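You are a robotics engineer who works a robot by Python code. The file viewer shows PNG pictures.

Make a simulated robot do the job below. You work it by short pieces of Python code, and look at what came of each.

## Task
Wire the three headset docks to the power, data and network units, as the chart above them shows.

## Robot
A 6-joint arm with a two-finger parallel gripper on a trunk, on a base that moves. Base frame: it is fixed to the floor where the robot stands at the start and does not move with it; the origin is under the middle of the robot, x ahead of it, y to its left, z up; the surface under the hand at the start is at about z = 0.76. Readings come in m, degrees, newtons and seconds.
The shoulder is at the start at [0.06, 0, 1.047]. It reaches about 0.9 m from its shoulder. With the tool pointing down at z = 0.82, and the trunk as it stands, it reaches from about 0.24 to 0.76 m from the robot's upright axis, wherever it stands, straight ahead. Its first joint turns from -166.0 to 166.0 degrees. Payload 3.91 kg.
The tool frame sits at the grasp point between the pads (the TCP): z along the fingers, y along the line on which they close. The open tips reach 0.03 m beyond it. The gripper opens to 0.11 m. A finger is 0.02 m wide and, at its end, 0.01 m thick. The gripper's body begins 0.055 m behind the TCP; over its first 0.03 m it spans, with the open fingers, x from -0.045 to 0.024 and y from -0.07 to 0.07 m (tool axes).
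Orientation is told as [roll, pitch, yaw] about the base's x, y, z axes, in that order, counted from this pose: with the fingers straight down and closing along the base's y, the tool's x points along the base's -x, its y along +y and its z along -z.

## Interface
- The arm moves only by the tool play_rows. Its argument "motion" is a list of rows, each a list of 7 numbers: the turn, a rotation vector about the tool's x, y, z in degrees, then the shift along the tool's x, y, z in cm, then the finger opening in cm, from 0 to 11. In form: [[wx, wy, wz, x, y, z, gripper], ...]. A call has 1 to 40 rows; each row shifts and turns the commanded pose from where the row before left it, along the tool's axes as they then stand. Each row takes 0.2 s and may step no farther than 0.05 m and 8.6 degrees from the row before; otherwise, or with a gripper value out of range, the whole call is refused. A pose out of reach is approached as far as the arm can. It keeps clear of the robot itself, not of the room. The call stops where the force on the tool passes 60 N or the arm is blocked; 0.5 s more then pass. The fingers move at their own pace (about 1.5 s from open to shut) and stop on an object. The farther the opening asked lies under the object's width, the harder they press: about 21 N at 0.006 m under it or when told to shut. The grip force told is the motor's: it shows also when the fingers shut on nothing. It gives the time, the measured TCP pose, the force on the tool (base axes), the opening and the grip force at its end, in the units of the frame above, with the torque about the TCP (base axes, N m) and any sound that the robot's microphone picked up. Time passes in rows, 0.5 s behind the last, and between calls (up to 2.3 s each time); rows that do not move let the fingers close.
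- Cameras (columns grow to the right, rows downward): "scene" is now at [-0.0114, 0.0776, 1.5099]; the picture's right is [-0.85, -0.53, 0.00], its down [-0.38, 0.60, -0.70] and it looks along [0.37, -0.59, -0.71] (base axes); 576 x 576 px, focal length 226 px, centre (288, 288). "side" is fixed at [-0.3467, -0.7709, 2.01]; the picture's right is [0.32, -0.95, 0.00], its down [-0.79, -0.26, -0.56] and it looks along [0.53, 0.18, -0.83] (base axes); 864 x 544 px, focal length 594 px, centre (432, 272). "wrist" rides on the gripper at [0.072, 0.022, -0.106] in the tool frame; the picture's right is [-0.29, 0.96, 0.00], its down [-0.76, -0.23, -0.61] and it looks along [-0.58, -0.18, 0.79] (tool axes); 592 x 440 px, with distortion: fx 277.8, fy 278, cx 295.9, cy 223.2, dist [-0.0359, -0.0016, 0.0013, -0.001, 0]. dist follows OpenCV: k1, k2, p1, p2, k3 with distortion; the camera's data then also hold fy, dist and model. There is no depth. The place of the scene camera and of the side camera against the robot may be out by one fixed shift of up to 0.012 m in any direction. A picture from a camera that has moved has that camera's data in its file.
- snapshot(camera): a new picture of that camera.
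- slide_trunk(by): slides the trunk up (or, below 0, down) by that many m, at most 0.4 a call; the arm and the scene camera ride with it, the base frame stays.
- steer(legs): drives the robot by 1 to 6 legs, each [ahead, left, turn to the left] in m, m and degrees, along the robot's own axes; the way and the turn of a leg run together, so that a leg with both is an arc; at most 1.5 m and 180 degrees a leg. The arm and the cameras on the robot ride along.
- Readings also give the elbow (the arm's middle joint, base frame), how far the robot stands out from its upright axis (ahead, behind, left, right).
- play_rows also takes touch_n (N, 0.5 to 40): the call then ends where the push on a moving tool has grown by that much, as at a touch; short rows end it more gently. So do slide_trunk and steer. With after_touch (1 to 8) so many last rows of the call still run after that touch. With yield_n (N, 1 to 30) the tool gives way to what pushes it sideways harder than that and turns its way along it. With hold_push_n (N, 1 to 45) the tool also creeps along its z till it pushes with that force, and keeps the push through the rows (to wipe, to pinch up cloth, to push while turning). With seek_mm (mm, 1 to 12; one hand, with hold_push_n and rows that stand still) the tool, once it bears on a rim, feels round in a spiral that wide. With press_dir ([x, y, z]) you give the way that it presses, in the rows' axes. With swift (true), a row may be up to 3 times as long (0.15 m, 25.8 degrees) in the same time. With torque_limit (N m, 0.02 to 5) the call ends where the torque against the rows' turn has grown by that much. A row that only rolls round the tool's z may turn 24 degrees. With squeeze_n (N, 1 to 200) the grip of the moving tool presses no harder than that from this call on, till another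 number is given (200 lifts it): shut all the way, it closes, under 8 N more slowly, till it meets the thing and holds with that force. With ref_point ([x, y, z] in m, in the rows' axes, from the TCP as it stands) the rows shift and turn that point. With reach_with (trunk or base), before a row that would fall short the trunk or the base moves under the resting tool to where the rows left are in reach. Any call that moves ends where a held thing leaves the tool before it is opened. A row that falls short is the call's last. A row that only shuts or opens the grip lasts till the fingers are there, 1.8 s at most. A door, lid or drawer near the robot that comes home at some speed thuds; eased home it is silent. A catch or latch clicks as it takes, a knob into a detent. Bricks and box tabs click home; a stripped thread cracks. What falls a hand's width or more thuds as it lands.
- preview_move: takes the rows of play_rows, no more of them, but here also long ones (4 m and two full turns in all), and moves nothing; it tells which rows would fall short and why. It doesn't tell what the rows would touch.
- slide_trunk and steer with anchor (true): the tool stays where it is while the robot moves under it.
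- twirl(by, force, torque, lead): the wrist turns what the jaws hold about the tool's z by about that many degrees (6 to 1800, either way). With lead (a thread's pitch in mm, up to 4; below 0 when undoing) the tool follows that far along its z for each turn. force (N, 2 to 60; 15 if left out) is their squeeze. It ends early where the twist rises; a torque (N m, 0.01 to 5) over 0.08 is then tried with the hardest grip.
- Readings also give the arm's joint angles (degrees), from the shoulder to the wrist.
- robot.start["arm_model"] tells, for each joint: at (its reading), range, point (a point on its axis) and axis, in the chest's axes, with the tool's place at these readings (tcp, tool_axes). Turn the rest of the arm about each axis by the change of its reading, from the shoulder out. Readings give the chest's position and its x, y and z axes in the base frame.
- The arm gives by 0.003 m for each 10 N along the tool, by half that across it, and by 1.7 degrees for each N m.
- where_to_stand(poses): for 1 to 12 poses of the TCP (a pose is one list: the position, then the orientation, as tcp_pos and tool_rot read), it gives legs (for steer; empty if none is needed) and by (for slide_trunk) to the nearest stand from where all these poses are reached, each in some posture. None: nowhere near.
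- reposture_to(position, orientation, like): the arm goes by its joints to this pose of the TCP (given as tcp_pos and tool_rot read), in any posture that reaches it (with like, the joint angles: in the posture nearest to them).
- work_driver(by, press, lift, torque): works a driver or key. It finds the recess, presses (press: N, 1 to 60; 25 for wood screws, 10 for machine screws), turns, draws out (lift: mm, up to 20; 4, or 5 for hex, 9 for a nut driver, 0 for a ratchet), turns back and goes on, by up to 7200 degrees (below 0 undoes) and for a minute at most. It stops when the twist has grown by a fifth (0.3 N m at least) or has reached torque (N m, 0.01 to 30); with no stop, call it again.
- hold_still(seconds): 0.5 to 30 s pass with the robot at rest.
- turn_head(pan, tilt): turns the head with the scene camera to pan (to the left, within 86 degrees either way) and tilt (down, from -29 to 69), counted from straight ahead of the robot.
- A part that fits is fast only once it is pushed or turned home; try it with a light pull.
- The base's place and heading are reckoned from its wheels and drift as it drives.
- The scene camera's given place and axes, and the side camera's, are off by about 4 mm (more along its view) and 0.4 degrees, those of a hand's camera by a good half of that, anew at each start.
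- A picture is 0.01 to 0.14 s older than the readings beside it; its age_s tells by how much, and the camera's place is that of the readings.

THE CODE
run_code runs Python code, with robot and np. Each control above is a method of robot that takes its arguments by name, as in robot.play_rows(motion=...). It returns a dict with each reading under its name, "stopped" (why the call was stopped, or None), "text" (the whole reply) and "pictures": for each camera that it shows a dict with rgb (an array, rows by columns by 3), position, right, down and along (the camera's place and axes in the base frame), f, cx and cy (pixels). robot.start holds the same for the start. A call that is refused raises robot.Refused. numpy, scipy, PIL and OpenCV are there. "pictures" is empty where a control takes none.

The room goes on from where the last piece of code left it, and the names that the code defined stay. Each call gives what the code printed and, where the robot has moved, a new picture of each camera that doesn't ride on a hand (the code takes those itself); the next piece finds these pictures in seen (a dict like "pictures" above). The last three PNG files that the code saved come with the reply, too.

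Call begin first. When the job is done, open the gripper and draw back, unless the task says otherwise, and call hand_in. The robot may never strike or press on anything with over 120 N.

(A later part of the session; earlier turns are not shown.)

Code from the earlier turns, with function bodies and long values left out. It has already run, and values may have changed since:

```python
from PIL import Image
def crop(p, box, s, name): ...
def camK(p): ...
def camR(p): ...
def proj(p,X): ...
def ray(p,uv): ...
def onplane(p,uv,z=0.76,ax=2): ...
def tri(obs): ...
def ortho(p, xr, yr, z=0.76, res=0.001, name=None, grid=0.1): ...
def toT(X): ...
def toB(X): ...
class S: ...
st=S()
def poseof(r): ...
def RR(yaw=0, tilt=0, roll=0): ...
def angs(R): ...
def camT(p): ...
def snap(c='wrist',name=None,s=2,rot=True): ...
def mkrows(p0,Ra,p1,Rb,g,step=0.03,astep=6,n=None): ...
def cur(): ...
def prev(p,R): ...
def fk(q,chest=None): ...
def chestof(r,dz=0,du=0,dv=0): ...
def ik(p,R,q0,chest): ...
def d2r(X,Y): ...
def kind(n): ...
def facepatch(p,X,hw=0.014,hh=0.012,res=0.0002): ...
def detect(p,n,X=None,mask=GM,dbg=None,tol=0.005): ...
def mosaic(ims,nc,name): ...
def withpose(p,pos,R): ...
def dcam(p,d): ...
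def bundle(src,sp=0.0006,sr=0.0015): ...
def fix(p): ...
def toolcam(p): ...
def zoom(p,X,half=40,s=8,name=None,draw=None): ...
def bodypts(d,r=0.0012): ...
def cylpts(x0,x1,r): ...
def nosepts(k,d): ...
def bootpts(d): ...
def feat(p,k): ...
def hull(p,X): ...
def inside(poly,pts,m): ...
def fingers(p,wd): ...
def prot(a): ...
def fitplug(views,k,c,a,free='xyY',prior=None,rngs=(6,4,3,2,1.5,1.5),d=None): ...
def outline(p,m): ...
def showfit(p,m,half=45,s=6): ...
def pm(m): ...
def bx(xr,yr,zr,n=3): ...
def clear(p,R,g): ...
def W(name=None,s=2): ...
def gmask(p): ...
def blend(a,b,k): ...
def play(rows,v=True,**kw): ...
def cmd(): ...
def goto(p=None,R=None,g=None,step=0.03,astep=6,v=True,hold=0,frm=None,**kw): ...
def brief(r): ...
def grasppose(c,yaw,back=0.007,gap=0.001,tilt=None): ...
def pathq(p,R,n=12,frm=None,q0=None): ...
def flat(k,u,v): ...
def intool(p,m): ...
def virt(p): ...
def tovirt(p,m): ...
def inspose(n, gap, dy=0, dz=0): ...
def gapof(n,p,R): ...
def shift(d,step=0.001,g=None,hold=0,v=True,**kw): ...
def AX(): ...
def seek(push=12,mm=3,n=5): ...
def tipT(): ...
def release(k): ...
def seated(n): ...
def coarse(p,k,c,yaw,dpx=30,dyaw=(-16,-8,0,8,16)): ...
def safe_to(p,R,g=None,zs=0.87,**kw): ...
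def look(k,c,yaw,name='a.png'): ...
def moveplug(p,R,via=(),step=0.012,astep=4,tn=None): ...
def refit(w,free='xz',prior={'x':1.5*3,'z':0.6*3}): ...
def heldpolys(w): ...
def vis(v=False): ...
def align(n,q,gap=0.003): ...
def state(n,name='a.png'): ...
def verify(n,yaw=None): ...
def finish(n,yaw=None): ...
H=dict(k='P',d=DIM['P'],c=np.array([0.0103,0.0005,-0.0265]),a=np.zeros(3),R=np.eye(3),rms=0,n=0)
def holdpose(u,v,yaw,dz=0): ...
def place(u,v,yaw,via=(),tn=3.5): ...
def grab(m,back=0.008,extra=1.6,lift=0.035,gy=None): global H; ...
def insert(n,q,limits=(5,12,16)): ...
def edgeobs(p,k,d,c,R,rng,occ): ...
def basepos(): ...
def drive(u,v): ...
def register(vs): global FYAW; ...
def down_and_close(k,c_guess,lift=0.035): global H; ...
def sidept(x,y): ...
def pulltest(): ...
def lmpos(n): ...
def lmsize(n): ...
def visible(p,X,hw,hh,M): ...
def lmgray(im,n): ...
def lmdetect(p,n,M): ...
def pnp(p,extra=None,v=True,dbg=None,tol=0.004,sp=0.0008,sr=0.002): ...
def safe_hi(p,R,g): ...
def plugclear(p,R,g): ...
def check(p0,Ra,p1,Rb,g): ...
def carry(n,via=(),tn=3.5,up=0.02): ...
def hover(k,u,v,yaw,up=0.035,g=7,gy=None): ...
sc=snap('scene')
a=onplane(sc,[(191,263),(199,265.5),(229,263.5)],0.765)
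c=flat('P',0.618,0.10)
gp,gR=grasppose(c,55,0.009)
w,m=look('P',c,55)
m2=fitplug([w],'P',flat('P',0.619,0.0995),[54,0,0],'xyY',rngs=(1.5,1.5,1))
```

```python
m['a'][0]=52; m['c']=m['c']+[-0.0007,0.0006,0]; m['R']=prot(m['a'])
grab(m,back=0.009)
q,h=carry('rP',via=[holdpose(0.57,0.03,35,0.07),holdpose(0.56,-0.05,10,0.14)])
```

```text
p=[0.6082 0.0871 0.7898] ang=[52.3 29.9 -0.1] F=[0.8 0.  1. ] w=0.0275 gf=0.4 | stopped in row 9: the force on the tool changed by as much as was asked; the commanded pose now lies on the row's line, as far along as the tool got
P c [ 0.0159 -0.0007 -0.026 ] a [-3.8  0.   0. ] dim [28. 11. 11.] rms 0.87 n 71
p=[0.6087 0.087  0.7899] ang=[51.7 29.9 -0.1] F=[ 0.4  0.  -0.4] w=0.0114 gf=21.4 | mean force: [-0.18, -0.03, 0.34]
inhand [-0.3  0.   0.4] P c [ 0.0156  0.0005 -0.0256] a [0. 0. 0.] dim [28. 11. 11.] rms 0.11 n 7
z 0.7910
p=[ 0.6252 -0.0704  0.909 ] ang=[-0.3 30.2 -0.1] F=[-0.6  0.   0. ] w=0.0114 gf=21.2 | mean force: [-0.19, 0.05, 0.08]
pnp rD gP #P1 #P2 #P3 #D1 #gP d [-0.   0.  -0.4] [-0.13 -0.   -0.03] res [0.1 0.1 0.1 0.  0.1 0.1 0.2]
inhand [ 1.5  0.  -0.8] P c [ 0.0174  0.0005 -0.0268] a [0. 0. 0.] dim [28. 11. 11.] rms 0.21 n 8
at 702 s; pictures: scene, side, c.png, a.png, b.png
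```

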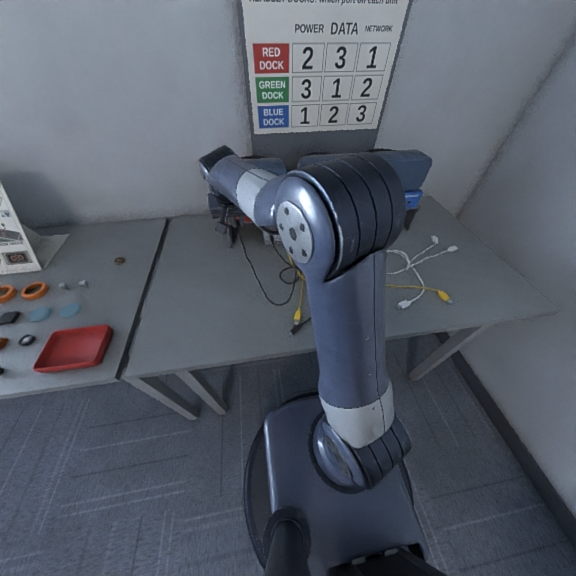

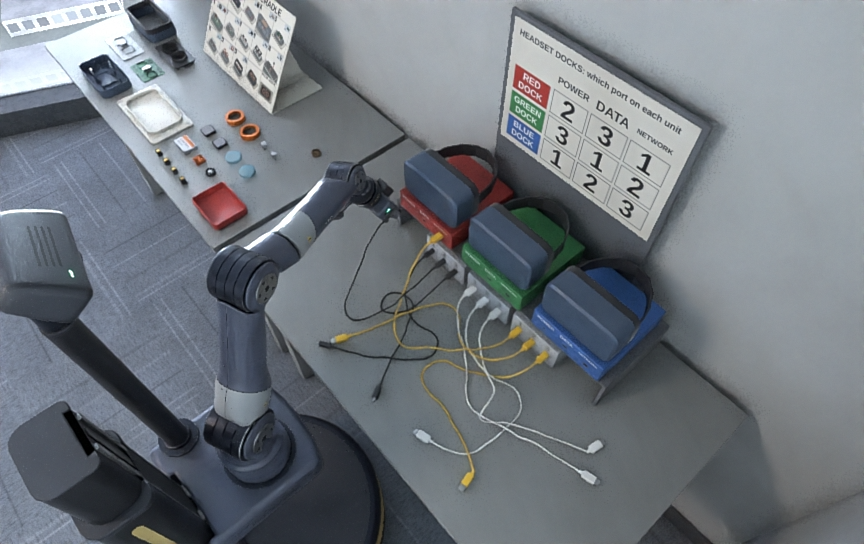

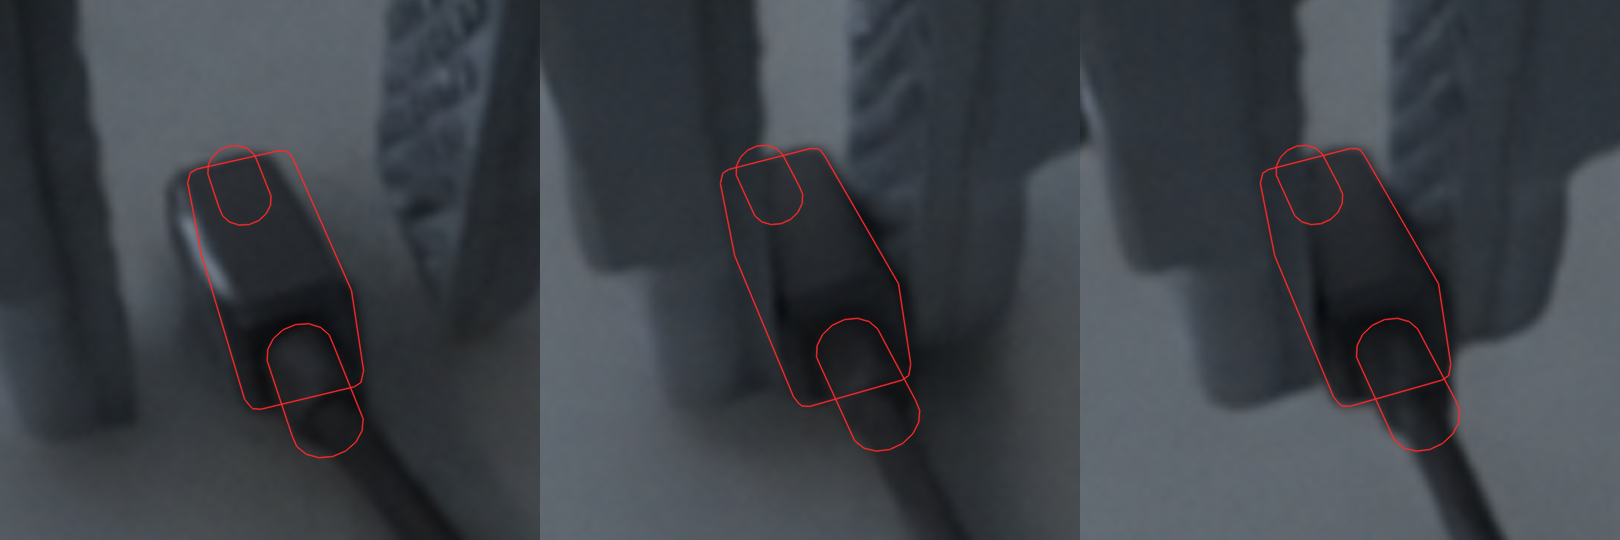

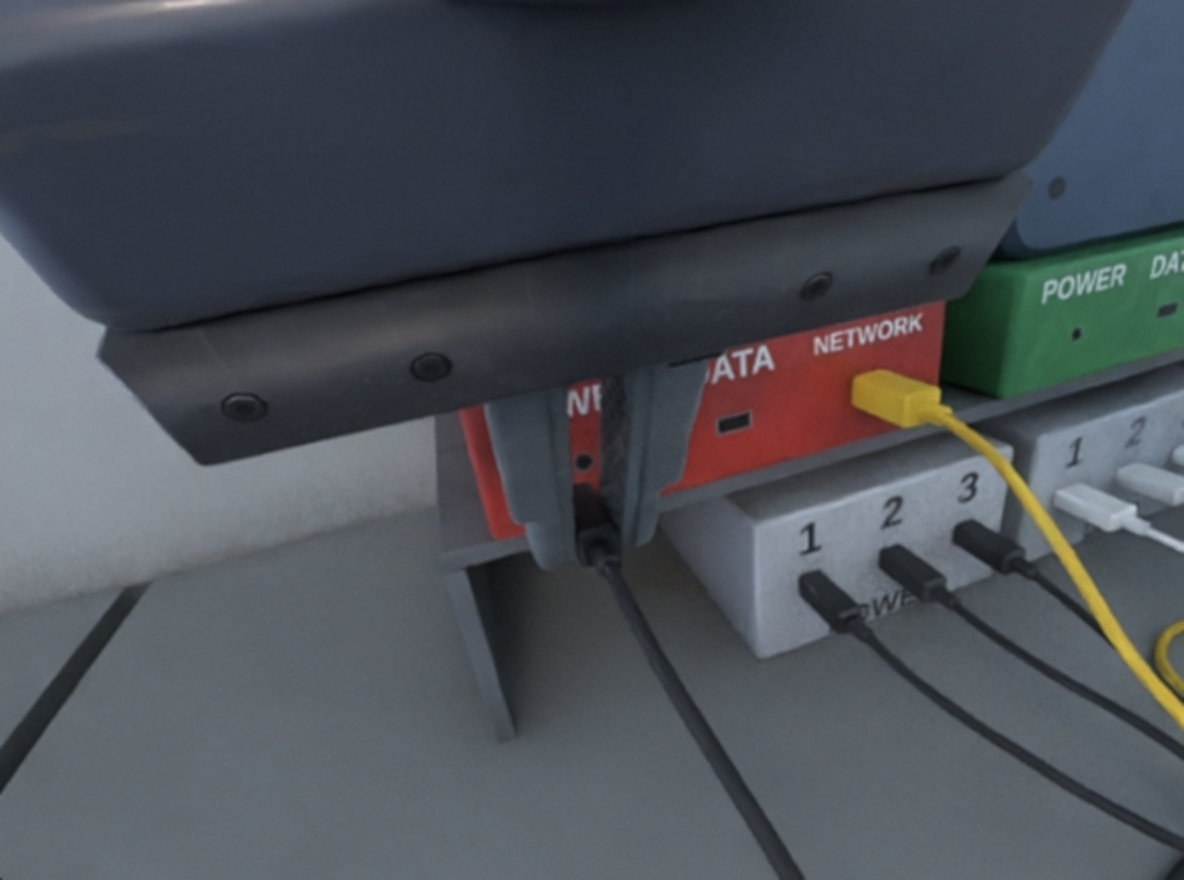

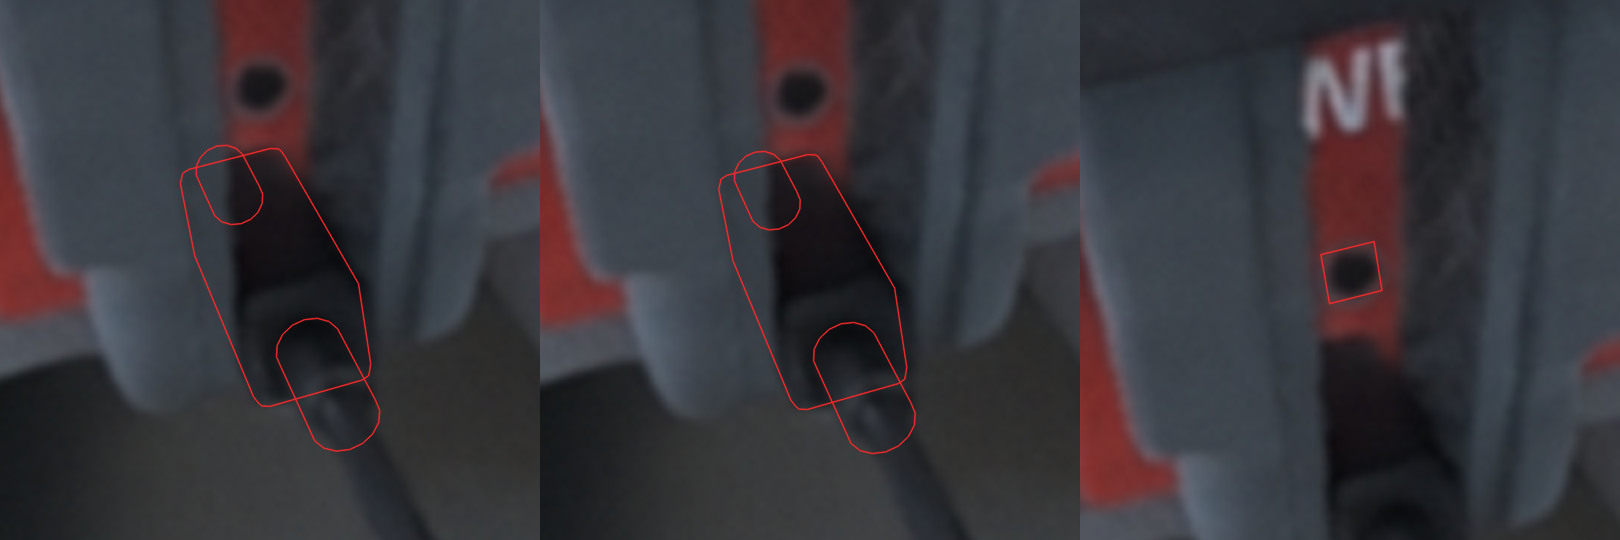

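```python
ok=insert('rP',q); print(ok)
if ok: finish('rP')
```

```text
align [-3.4 -1.4 -0.3] [ 0.4 30.2  0.3] 7
align [-2.8  0.8 -0.1] [ 0.3 29.6  0.3] 8
p=[ 0.645  -0.0793  0.9094] ang=[-0.2 30.1 -0.3] F=[ 1.  -0.6 -1.1] w=0.0114 gf=20.7 | stopped in row 16: the force on the tool changed by as much as was asked; the commanded pose now lies on the row's line, as far along as the tool got
tip in port [ 5.5 -0.4  0.4] [-0.2 30.1 -0.3]
p=[ 0.6482 -0.0785  0.9098] ang=[-0.2 30.  -0.4] F=[ 2.7 -0.7 -0.7] w=0.0114 gf=21.0 | stopped in row 10: the force on the tool changed by as much as was asked; the commanded pose now lies on the row's line, as far along as the tool got
tip in port [ 9.4 -0.3  0.4] [-0.3 30.  -0.5]
p=[ 0.6496 -0.0782  0.9101] ang=[ 0.  29.5 -0.3] F=[-2.9 -1.8 -1.3] w=0.0114 gf=21.1 | heard: snap | stopped in row 12: the force on the tool changed by as much as was asked; the commanded pose now lies on the row's line, as far along as the tool got
tip in port [10.9 -0.2  0.4] [-0.  29.5 -0.4]
tip in port [10.8 -0.2  0.4] [-0.  29.5 -0.4]
True
p=[ 0.6495 -0.0782  0.9099] ang=[-0.1 29.7 -0.2] F=[ 0.8  0.1 -1. ] w=0.0114 gf=21.0 | stopped in row 3: the force on the tool changed by as much as was asked; the commanded pose now lies on the row's line, as far along as the tool got
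p=[ 0.6495 -0.0782  0.9099] ang=[-0.1 29.7 -0.2] F=[ 1.4 -0.   0.5] w=0.0114 gf=20.7 | stopped in row 6: the force on the tool changed by as much as was asked; the commanded pose now lies on the row's line, as far along as the tool got
pull: stopped True moved mm [ 0. -0. -0.] F [ 1.4 -0.   0.5]
p=[ 0.6386 -0.0784  0.9447] ang=[ 0.2 29.7 -0.1] F=[0.9 0.5 0.1] w=0.0209 gf=0.0
pnp rD #rD d [-0.2 -0.  -0.6] [ 0.01  0.02 -0.01] res [0.  0.1]
rP off seat mm [0.5 0.  1.1] pitch 1.9 63
at 722 s; pictures: scene, side, a.png, b.png
```

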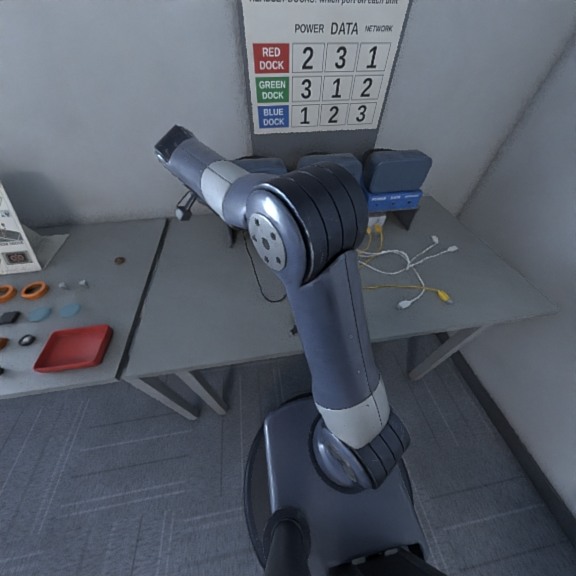

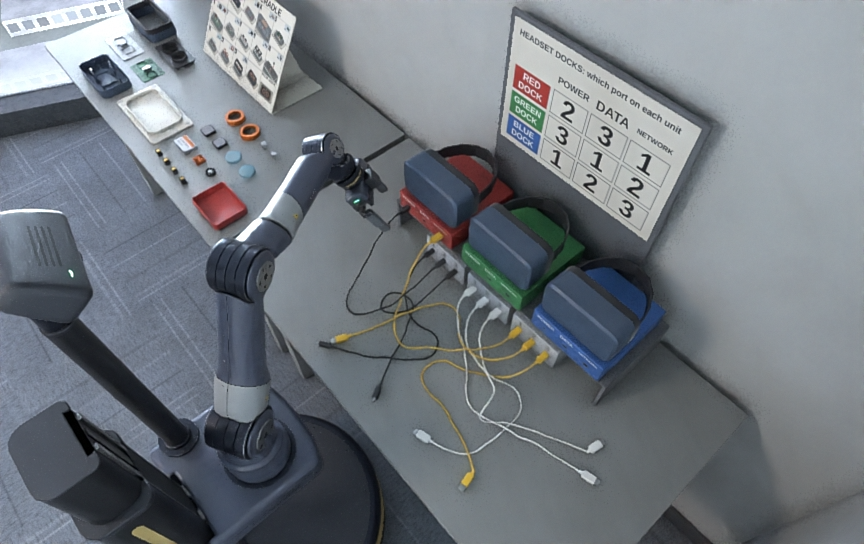

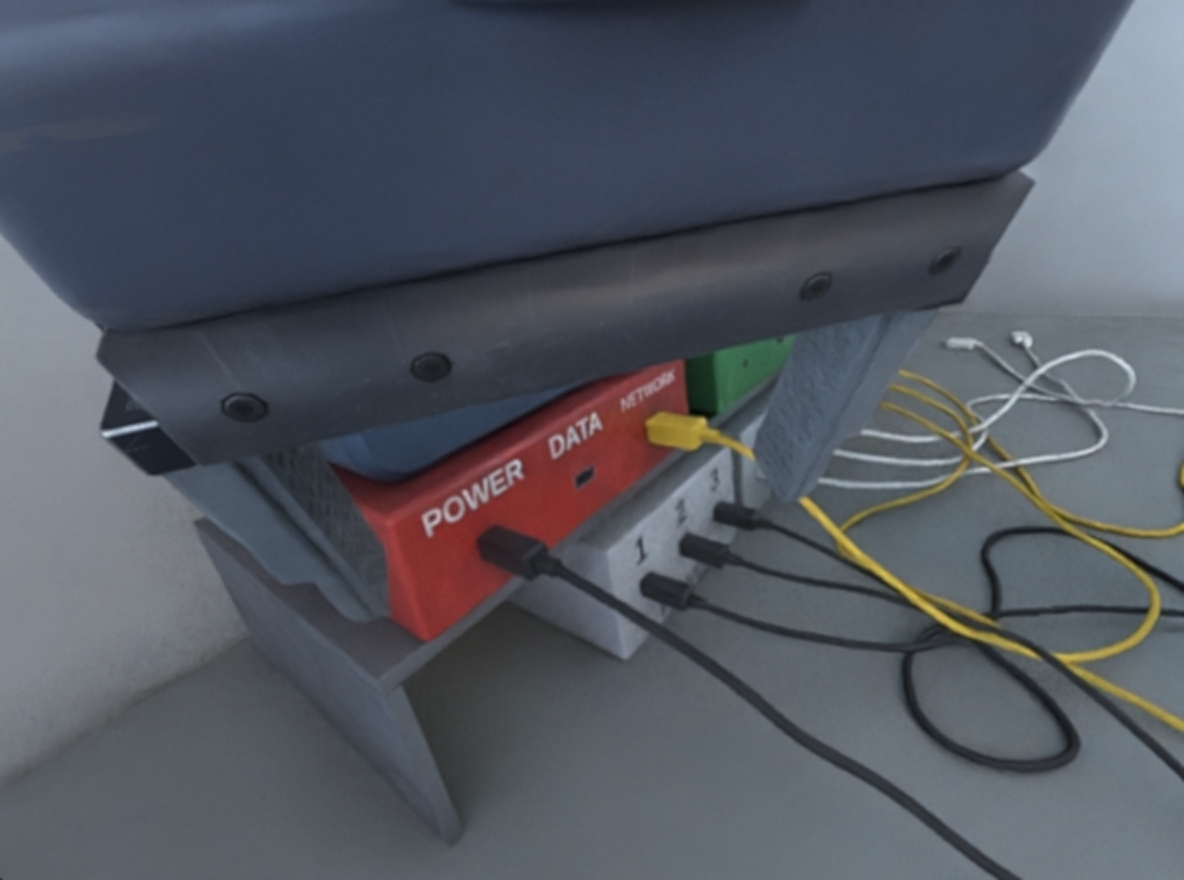

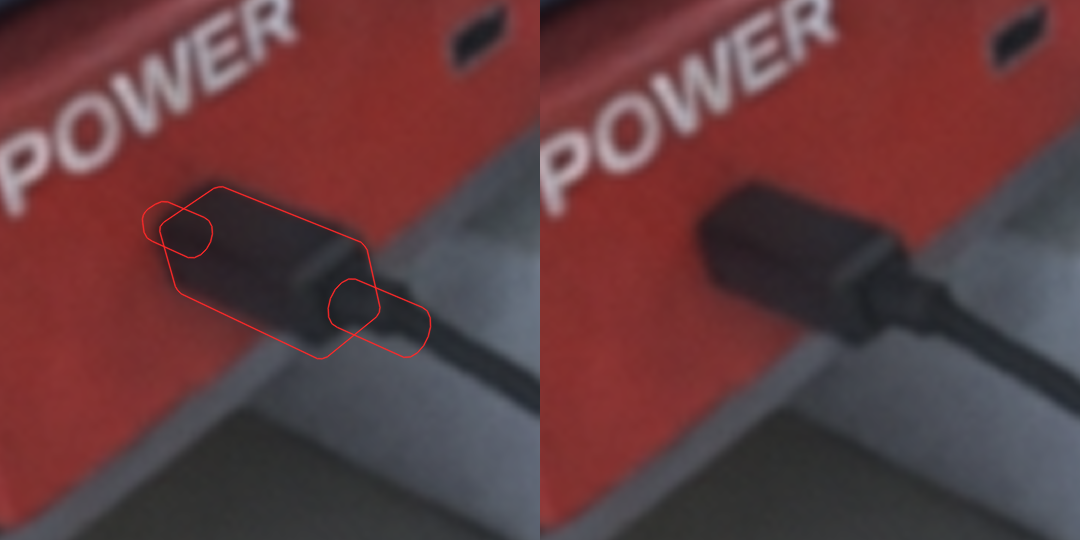

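```python
safe_to([0.37,-0.20,0.90],RR(90,5),g=11,zs=0.97); play([[0,0,0,0,0,0,11]],v=False); w=W('a.png')
ortho(w,(0.26,0.56),(-0.42,-0.08),z=0.766,res=0.0004,name='b.png',grid=0.05); print(st.r['joint angles'])
```

```text
[-7.6, 0.3, 0.0, 99.9, 5.3, 79.1, -81.9]
at 731 s; pictures: scene, side, a.png, b.png
```

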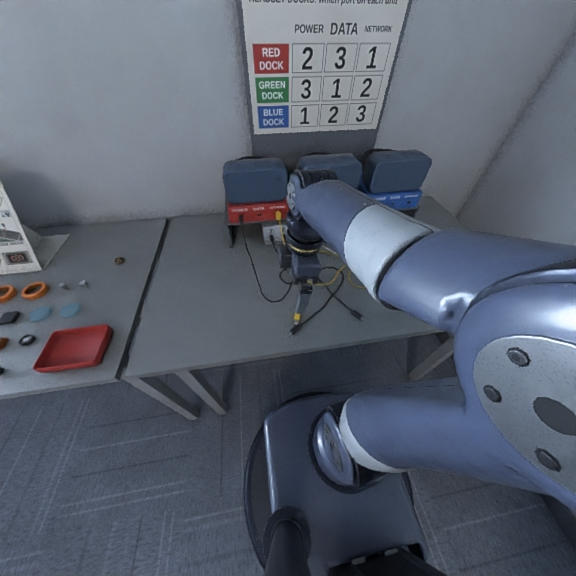

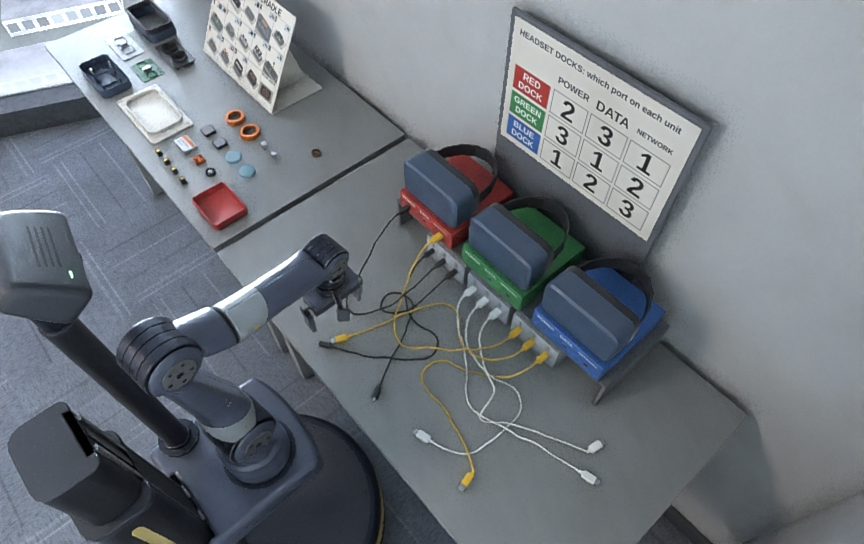

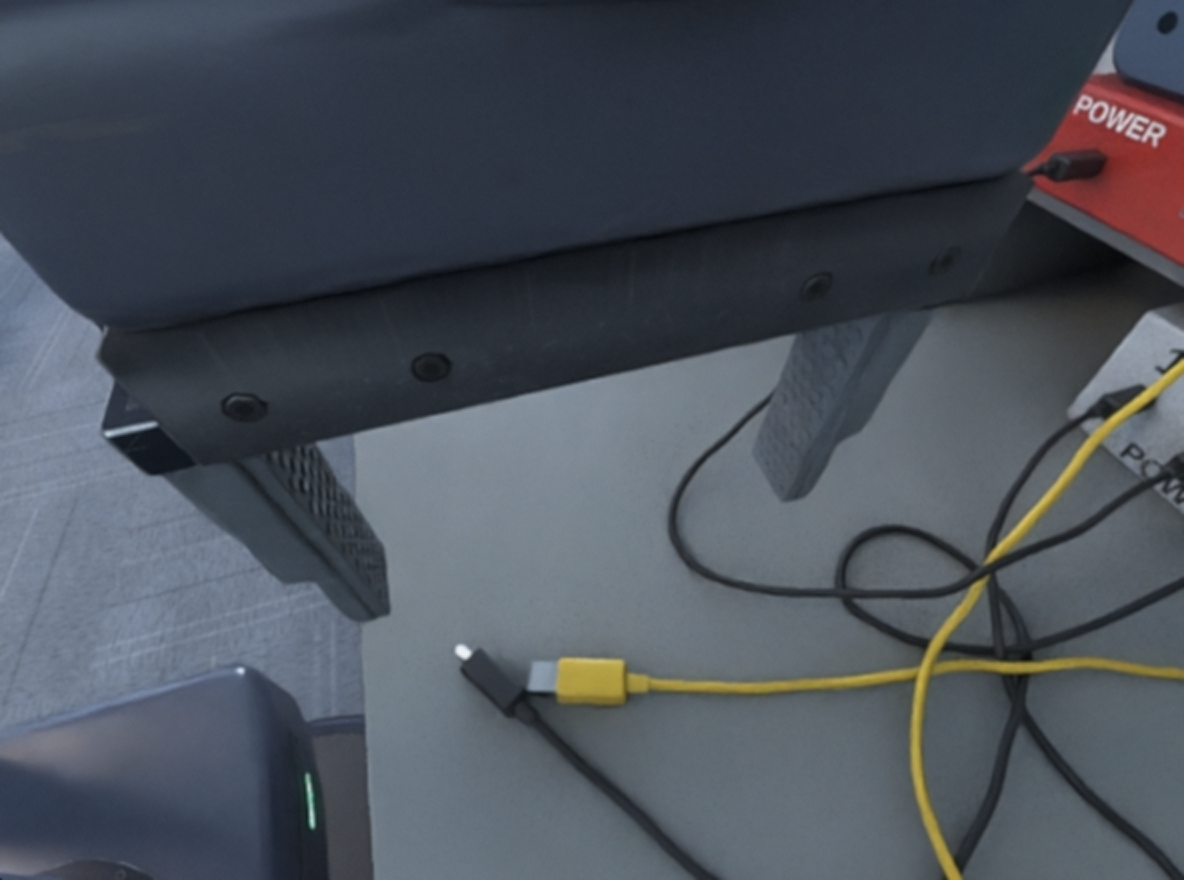

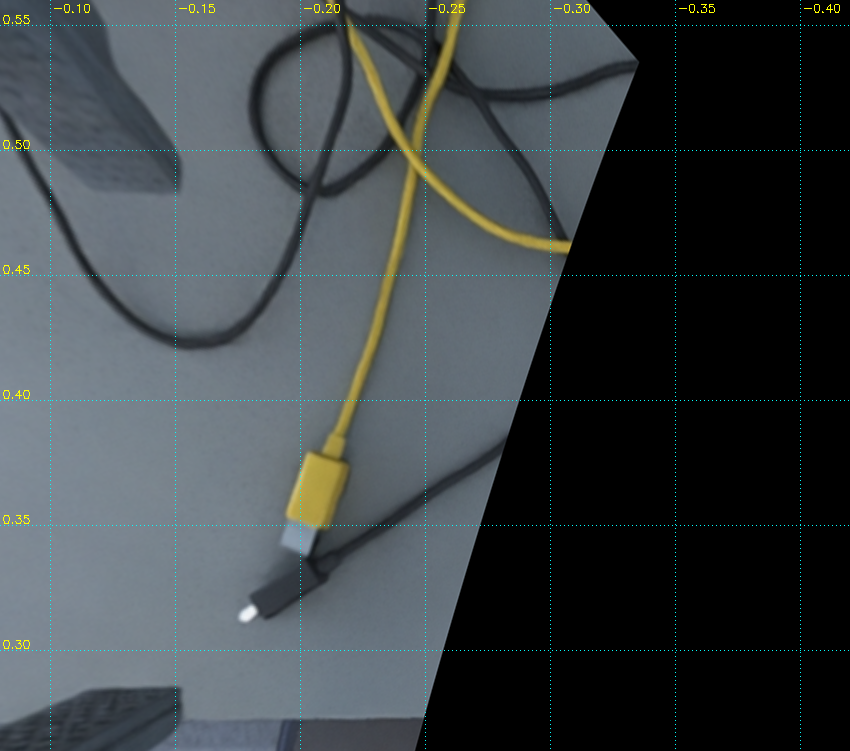

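```python
c=flat('N',0.364,-0.206); gp,gR=grasppose(c,162,0.009)
print(pathq(gp+[0,0,0.09],RR(130,20),6).round(0)[-1])
goto(gp+[0,0,0.10],RR(130,20),g=7,v=False); print(pathq(gp,gR,6).round(0)[-1])
goto(gp+[0,0,0.08],gR,v=False); goto(gp+[0,0,0.035],gR,hold=1,v=False); w,m=look('N',c,162)
m2=fitplug([w],'N',m['c'],m['a'],'xyYWH',rngs=(2,1.5)); pm(m2); Image.fromarray(showfit(w,m)).save('b.png')
```

```text
[   1.   10.    0.   95.   15.   88. -132.    0.]
[  -2.   26.    0.   96.   11.   87. -162.    0.]
N c [ 0.3639 -0.2065  0.7662] a [161.1   0.    0. ] dim [28.  14.4 12.4] rms 0.31 n 87
N c [ 0.3639 -0.2065  0.7662] a [160.5   0.    0. ] dim [28.     14.7788 12.4952] rms 0.22 n 89
at 735 s; pictures: scene, side, a.png, b.png
```

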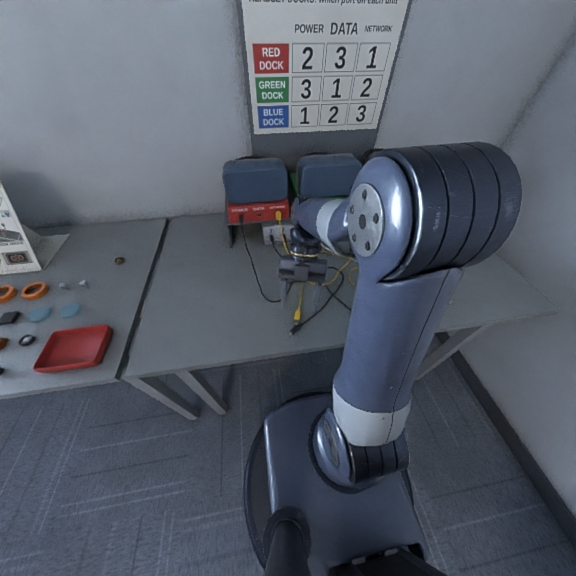

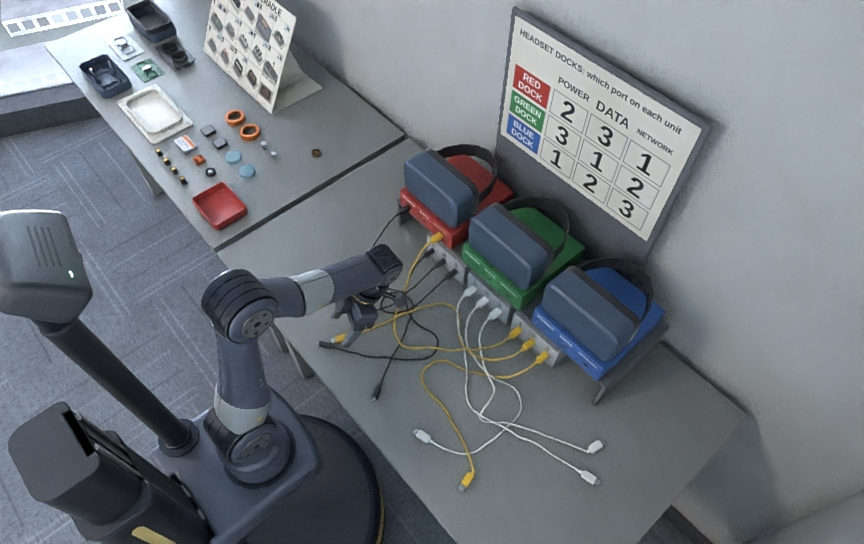

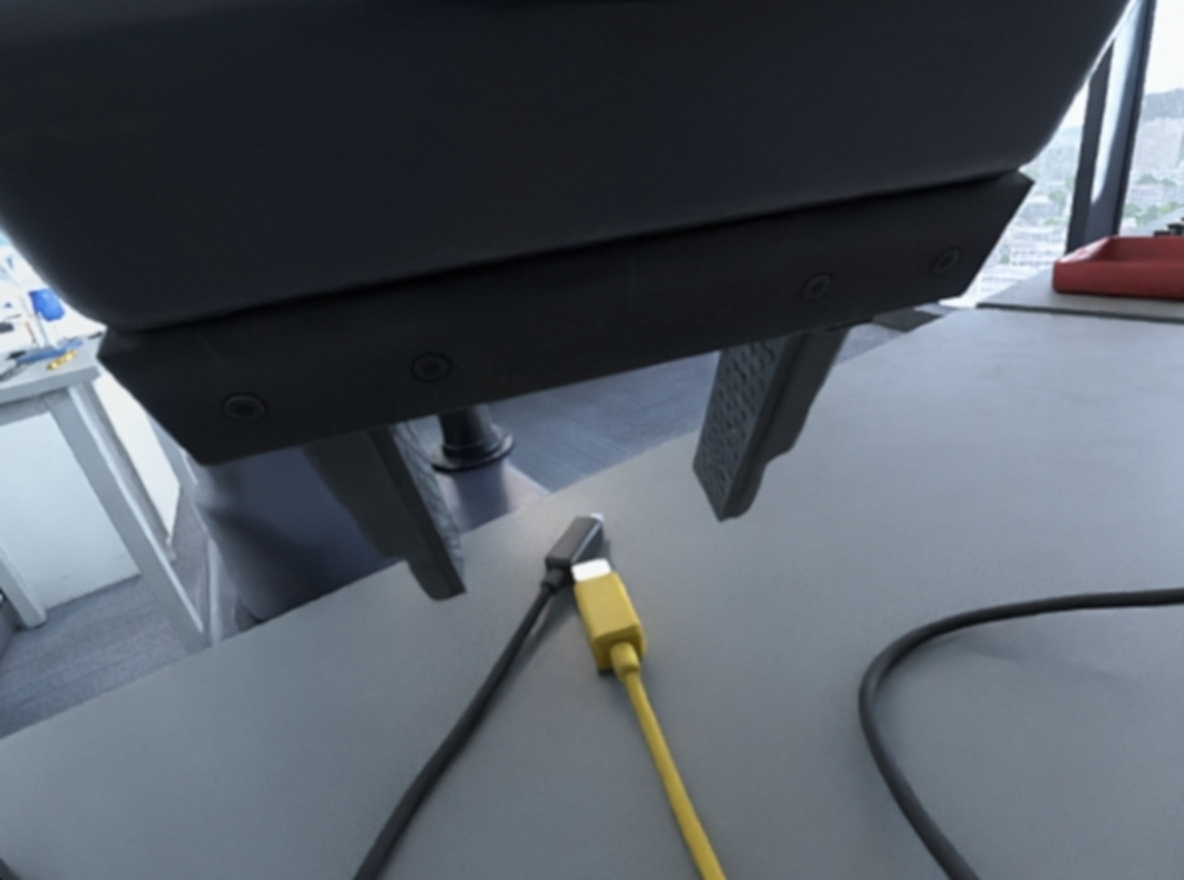

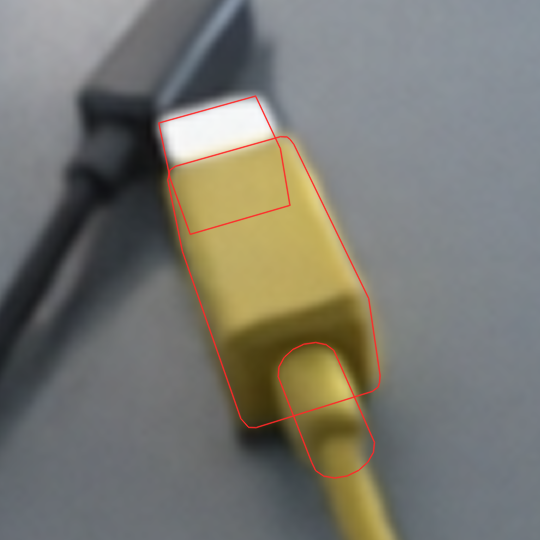

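```python
print(cur()); print(m if not isinstance(m,dict) else {k:v for k,v in m.items() if k!='rgb'})
w=W('w.png')
```

```text
(array([ 0.3785, -0.2123,  0.8268]), array([[ 0.8206, -0.3132, -0.4781],
       [-0.2714, -0.9497,  0.1563],
       [-0.503 ,  0.0015, -0.8643]]))
{'k': 'N', 'c': array([ 0.3639, -0.2065,  0.7662]), 'R': array([[-0.9462, -0.3236,  0.    ],
       [ 0.3236, -0.9462,  0.    ],
       [ 0.    ,  0.    ,  1.    ]]), 'a': array([161.1189,   0.    ,   0.    ]), 'd': {'L': np.float64(0.028), 'W': np.float64(0.0144), 'H': np.float64(0.0124), 'l': 0.0105, 'w': 0.0117, 'h': 0.008}, 'rms': 0.30794566885060115, 'n': 87}
at 735 s; pictures: w.png
```

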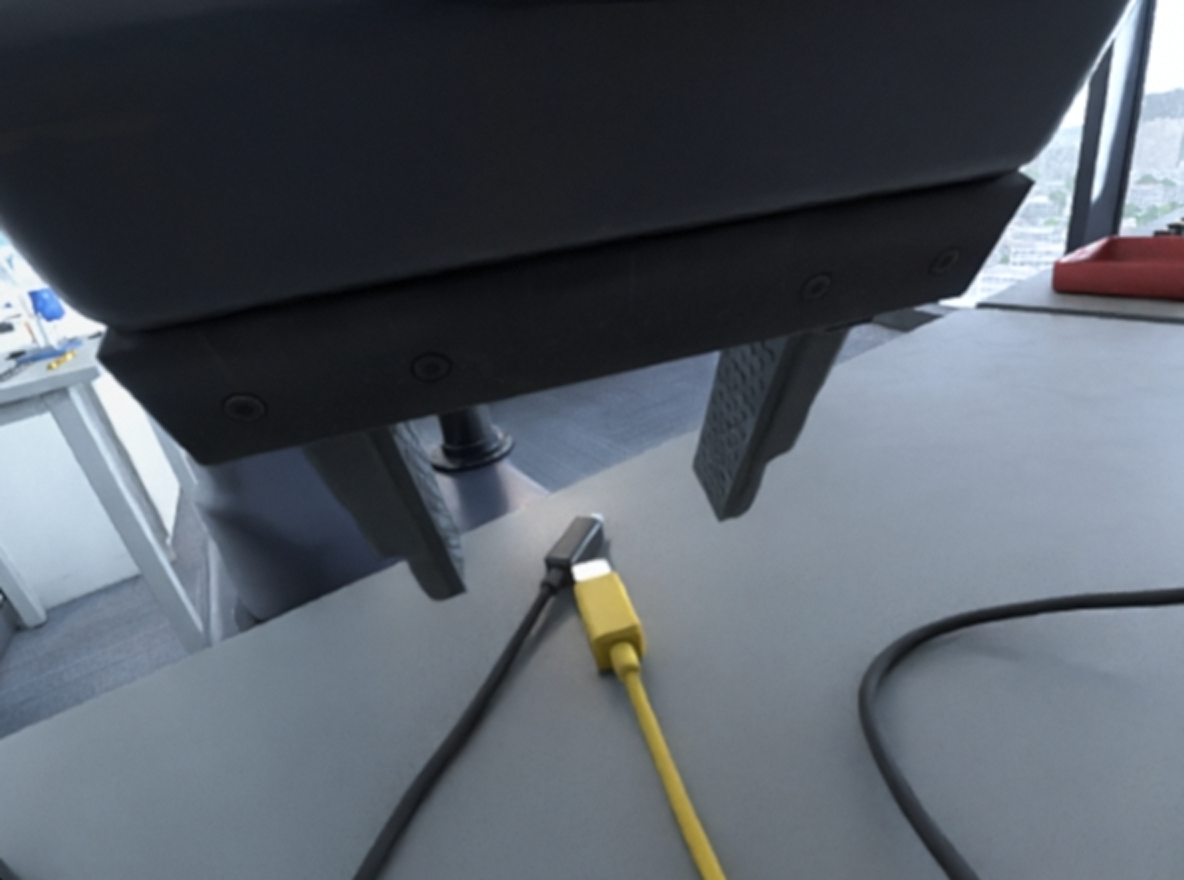

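```python
grab(m,extra=1.2); print(H['c'], st.r['gripper_width'])
```

```text
p=[ 0.3775 -0.2114  0.792 ] ang=[161.   30.2  -0.1] F=[-1.1 -1.5  2.1] w=0.0259 gf=0.1 | stopped in row 9: the force on the tool changed by as much as was asked; the commanded pose now lies on the row's line, as far along as the tool got
N c [ 0.0152  0.0008 -0.0253] a [-0.1  0.   0. ] dim [28.  14.4 12.4] rms 0.26 n 87
p=[ 0.3784 -0.2097  0.7906] ang=[161.   30.2  -0.1] F=[0.6 0.5 0.8] w=0.0139 gf=21.0 | mean force: [0.41, -0.03, 1.47]
inhand [-0.9  0.   0.6] N c [ 0.0143  0.0005 -0.0247] a [0. 0. 0.] dim [28.  14.4 12.4] rms 0.13 n 17
z 0.7922
[ 0.0152  0.0005 -0.0253] 0.0139
at 742 s; pictures: scene, side, b.png, c.png
```

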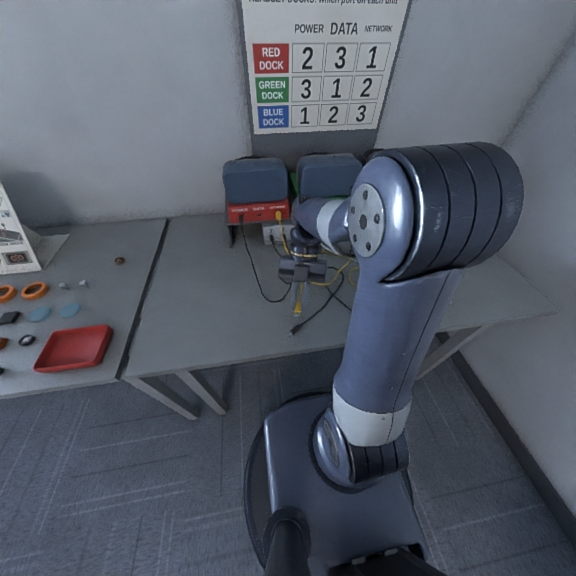

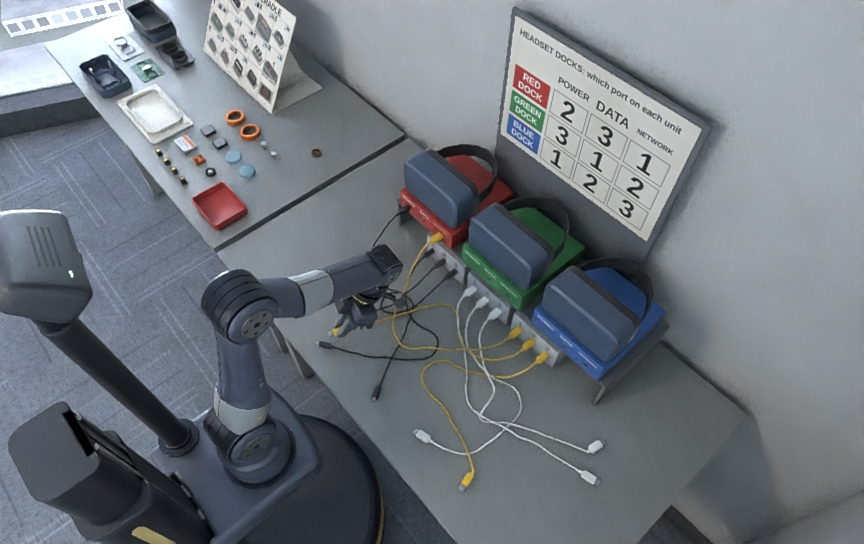

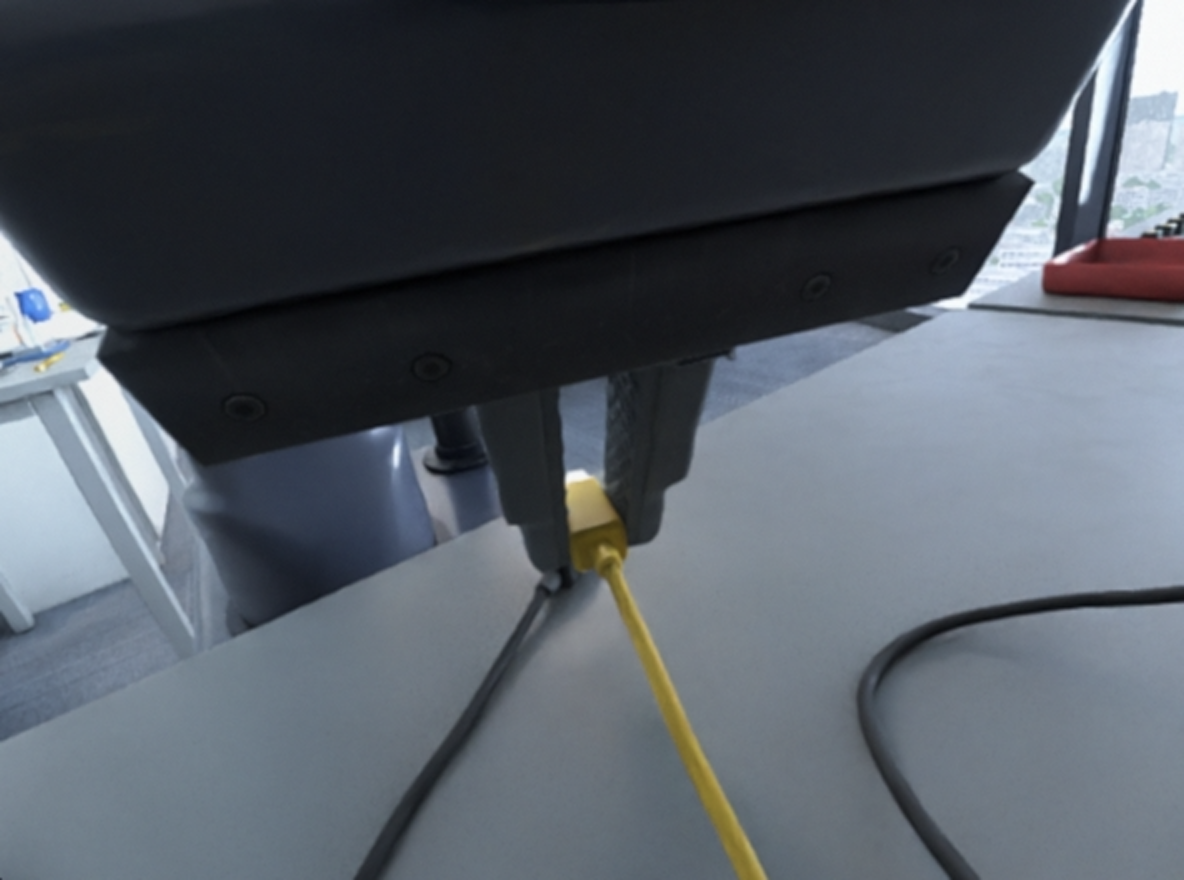

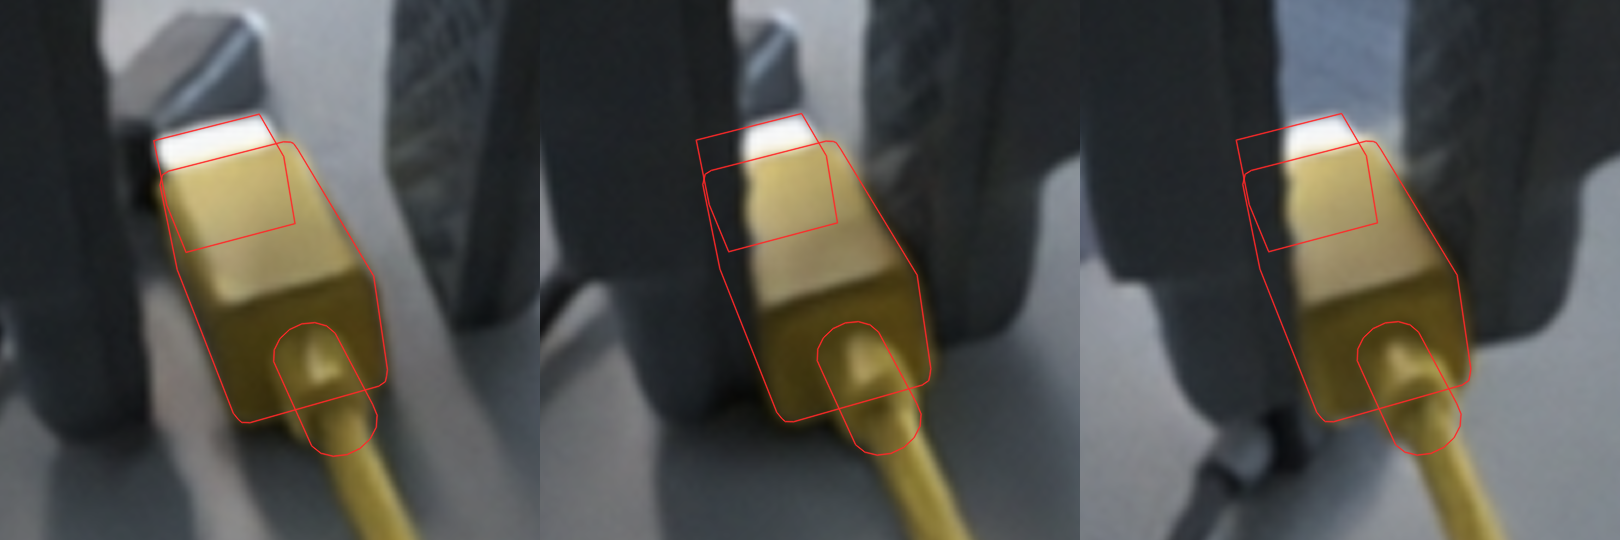

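```python
q,h=carry('gN',via=[holdpose(0.42,-0.24,90,0.08),holdpose(0.48,-0.33,40,0.14),holdpose(0.55,-0.41,0,0.15)])
```

```text
p=[ 0.6272 -0.4117  0.9085] ang=[ 0.1 30.3 -0.3] F=[-0.   0.2 -0.3] w=0.0139 gf=21.2 | mean force: [-0.21, 0.65, -0.02]
pnp gP gD bP bD bN #P3 #D1 #D2 #D3 #N1 #N2 #N3 #bN d [-0.2 -0.2  0.4] [0.01 0.04 0.04] res [0.1 0.1 0.1 0.  0.1 0.1 0.  0.1 0.1 0.1 0.2 0.2 0.1]
inhand [-1.8  0.   1.1] N c [ 0.0135  0.0005 -0.0242] a [0. 0. 0.] dim [28.  14.4 12.4] rms 0.28 n 17
at 762 s; pictures: scene, side, a.png, b.png
```

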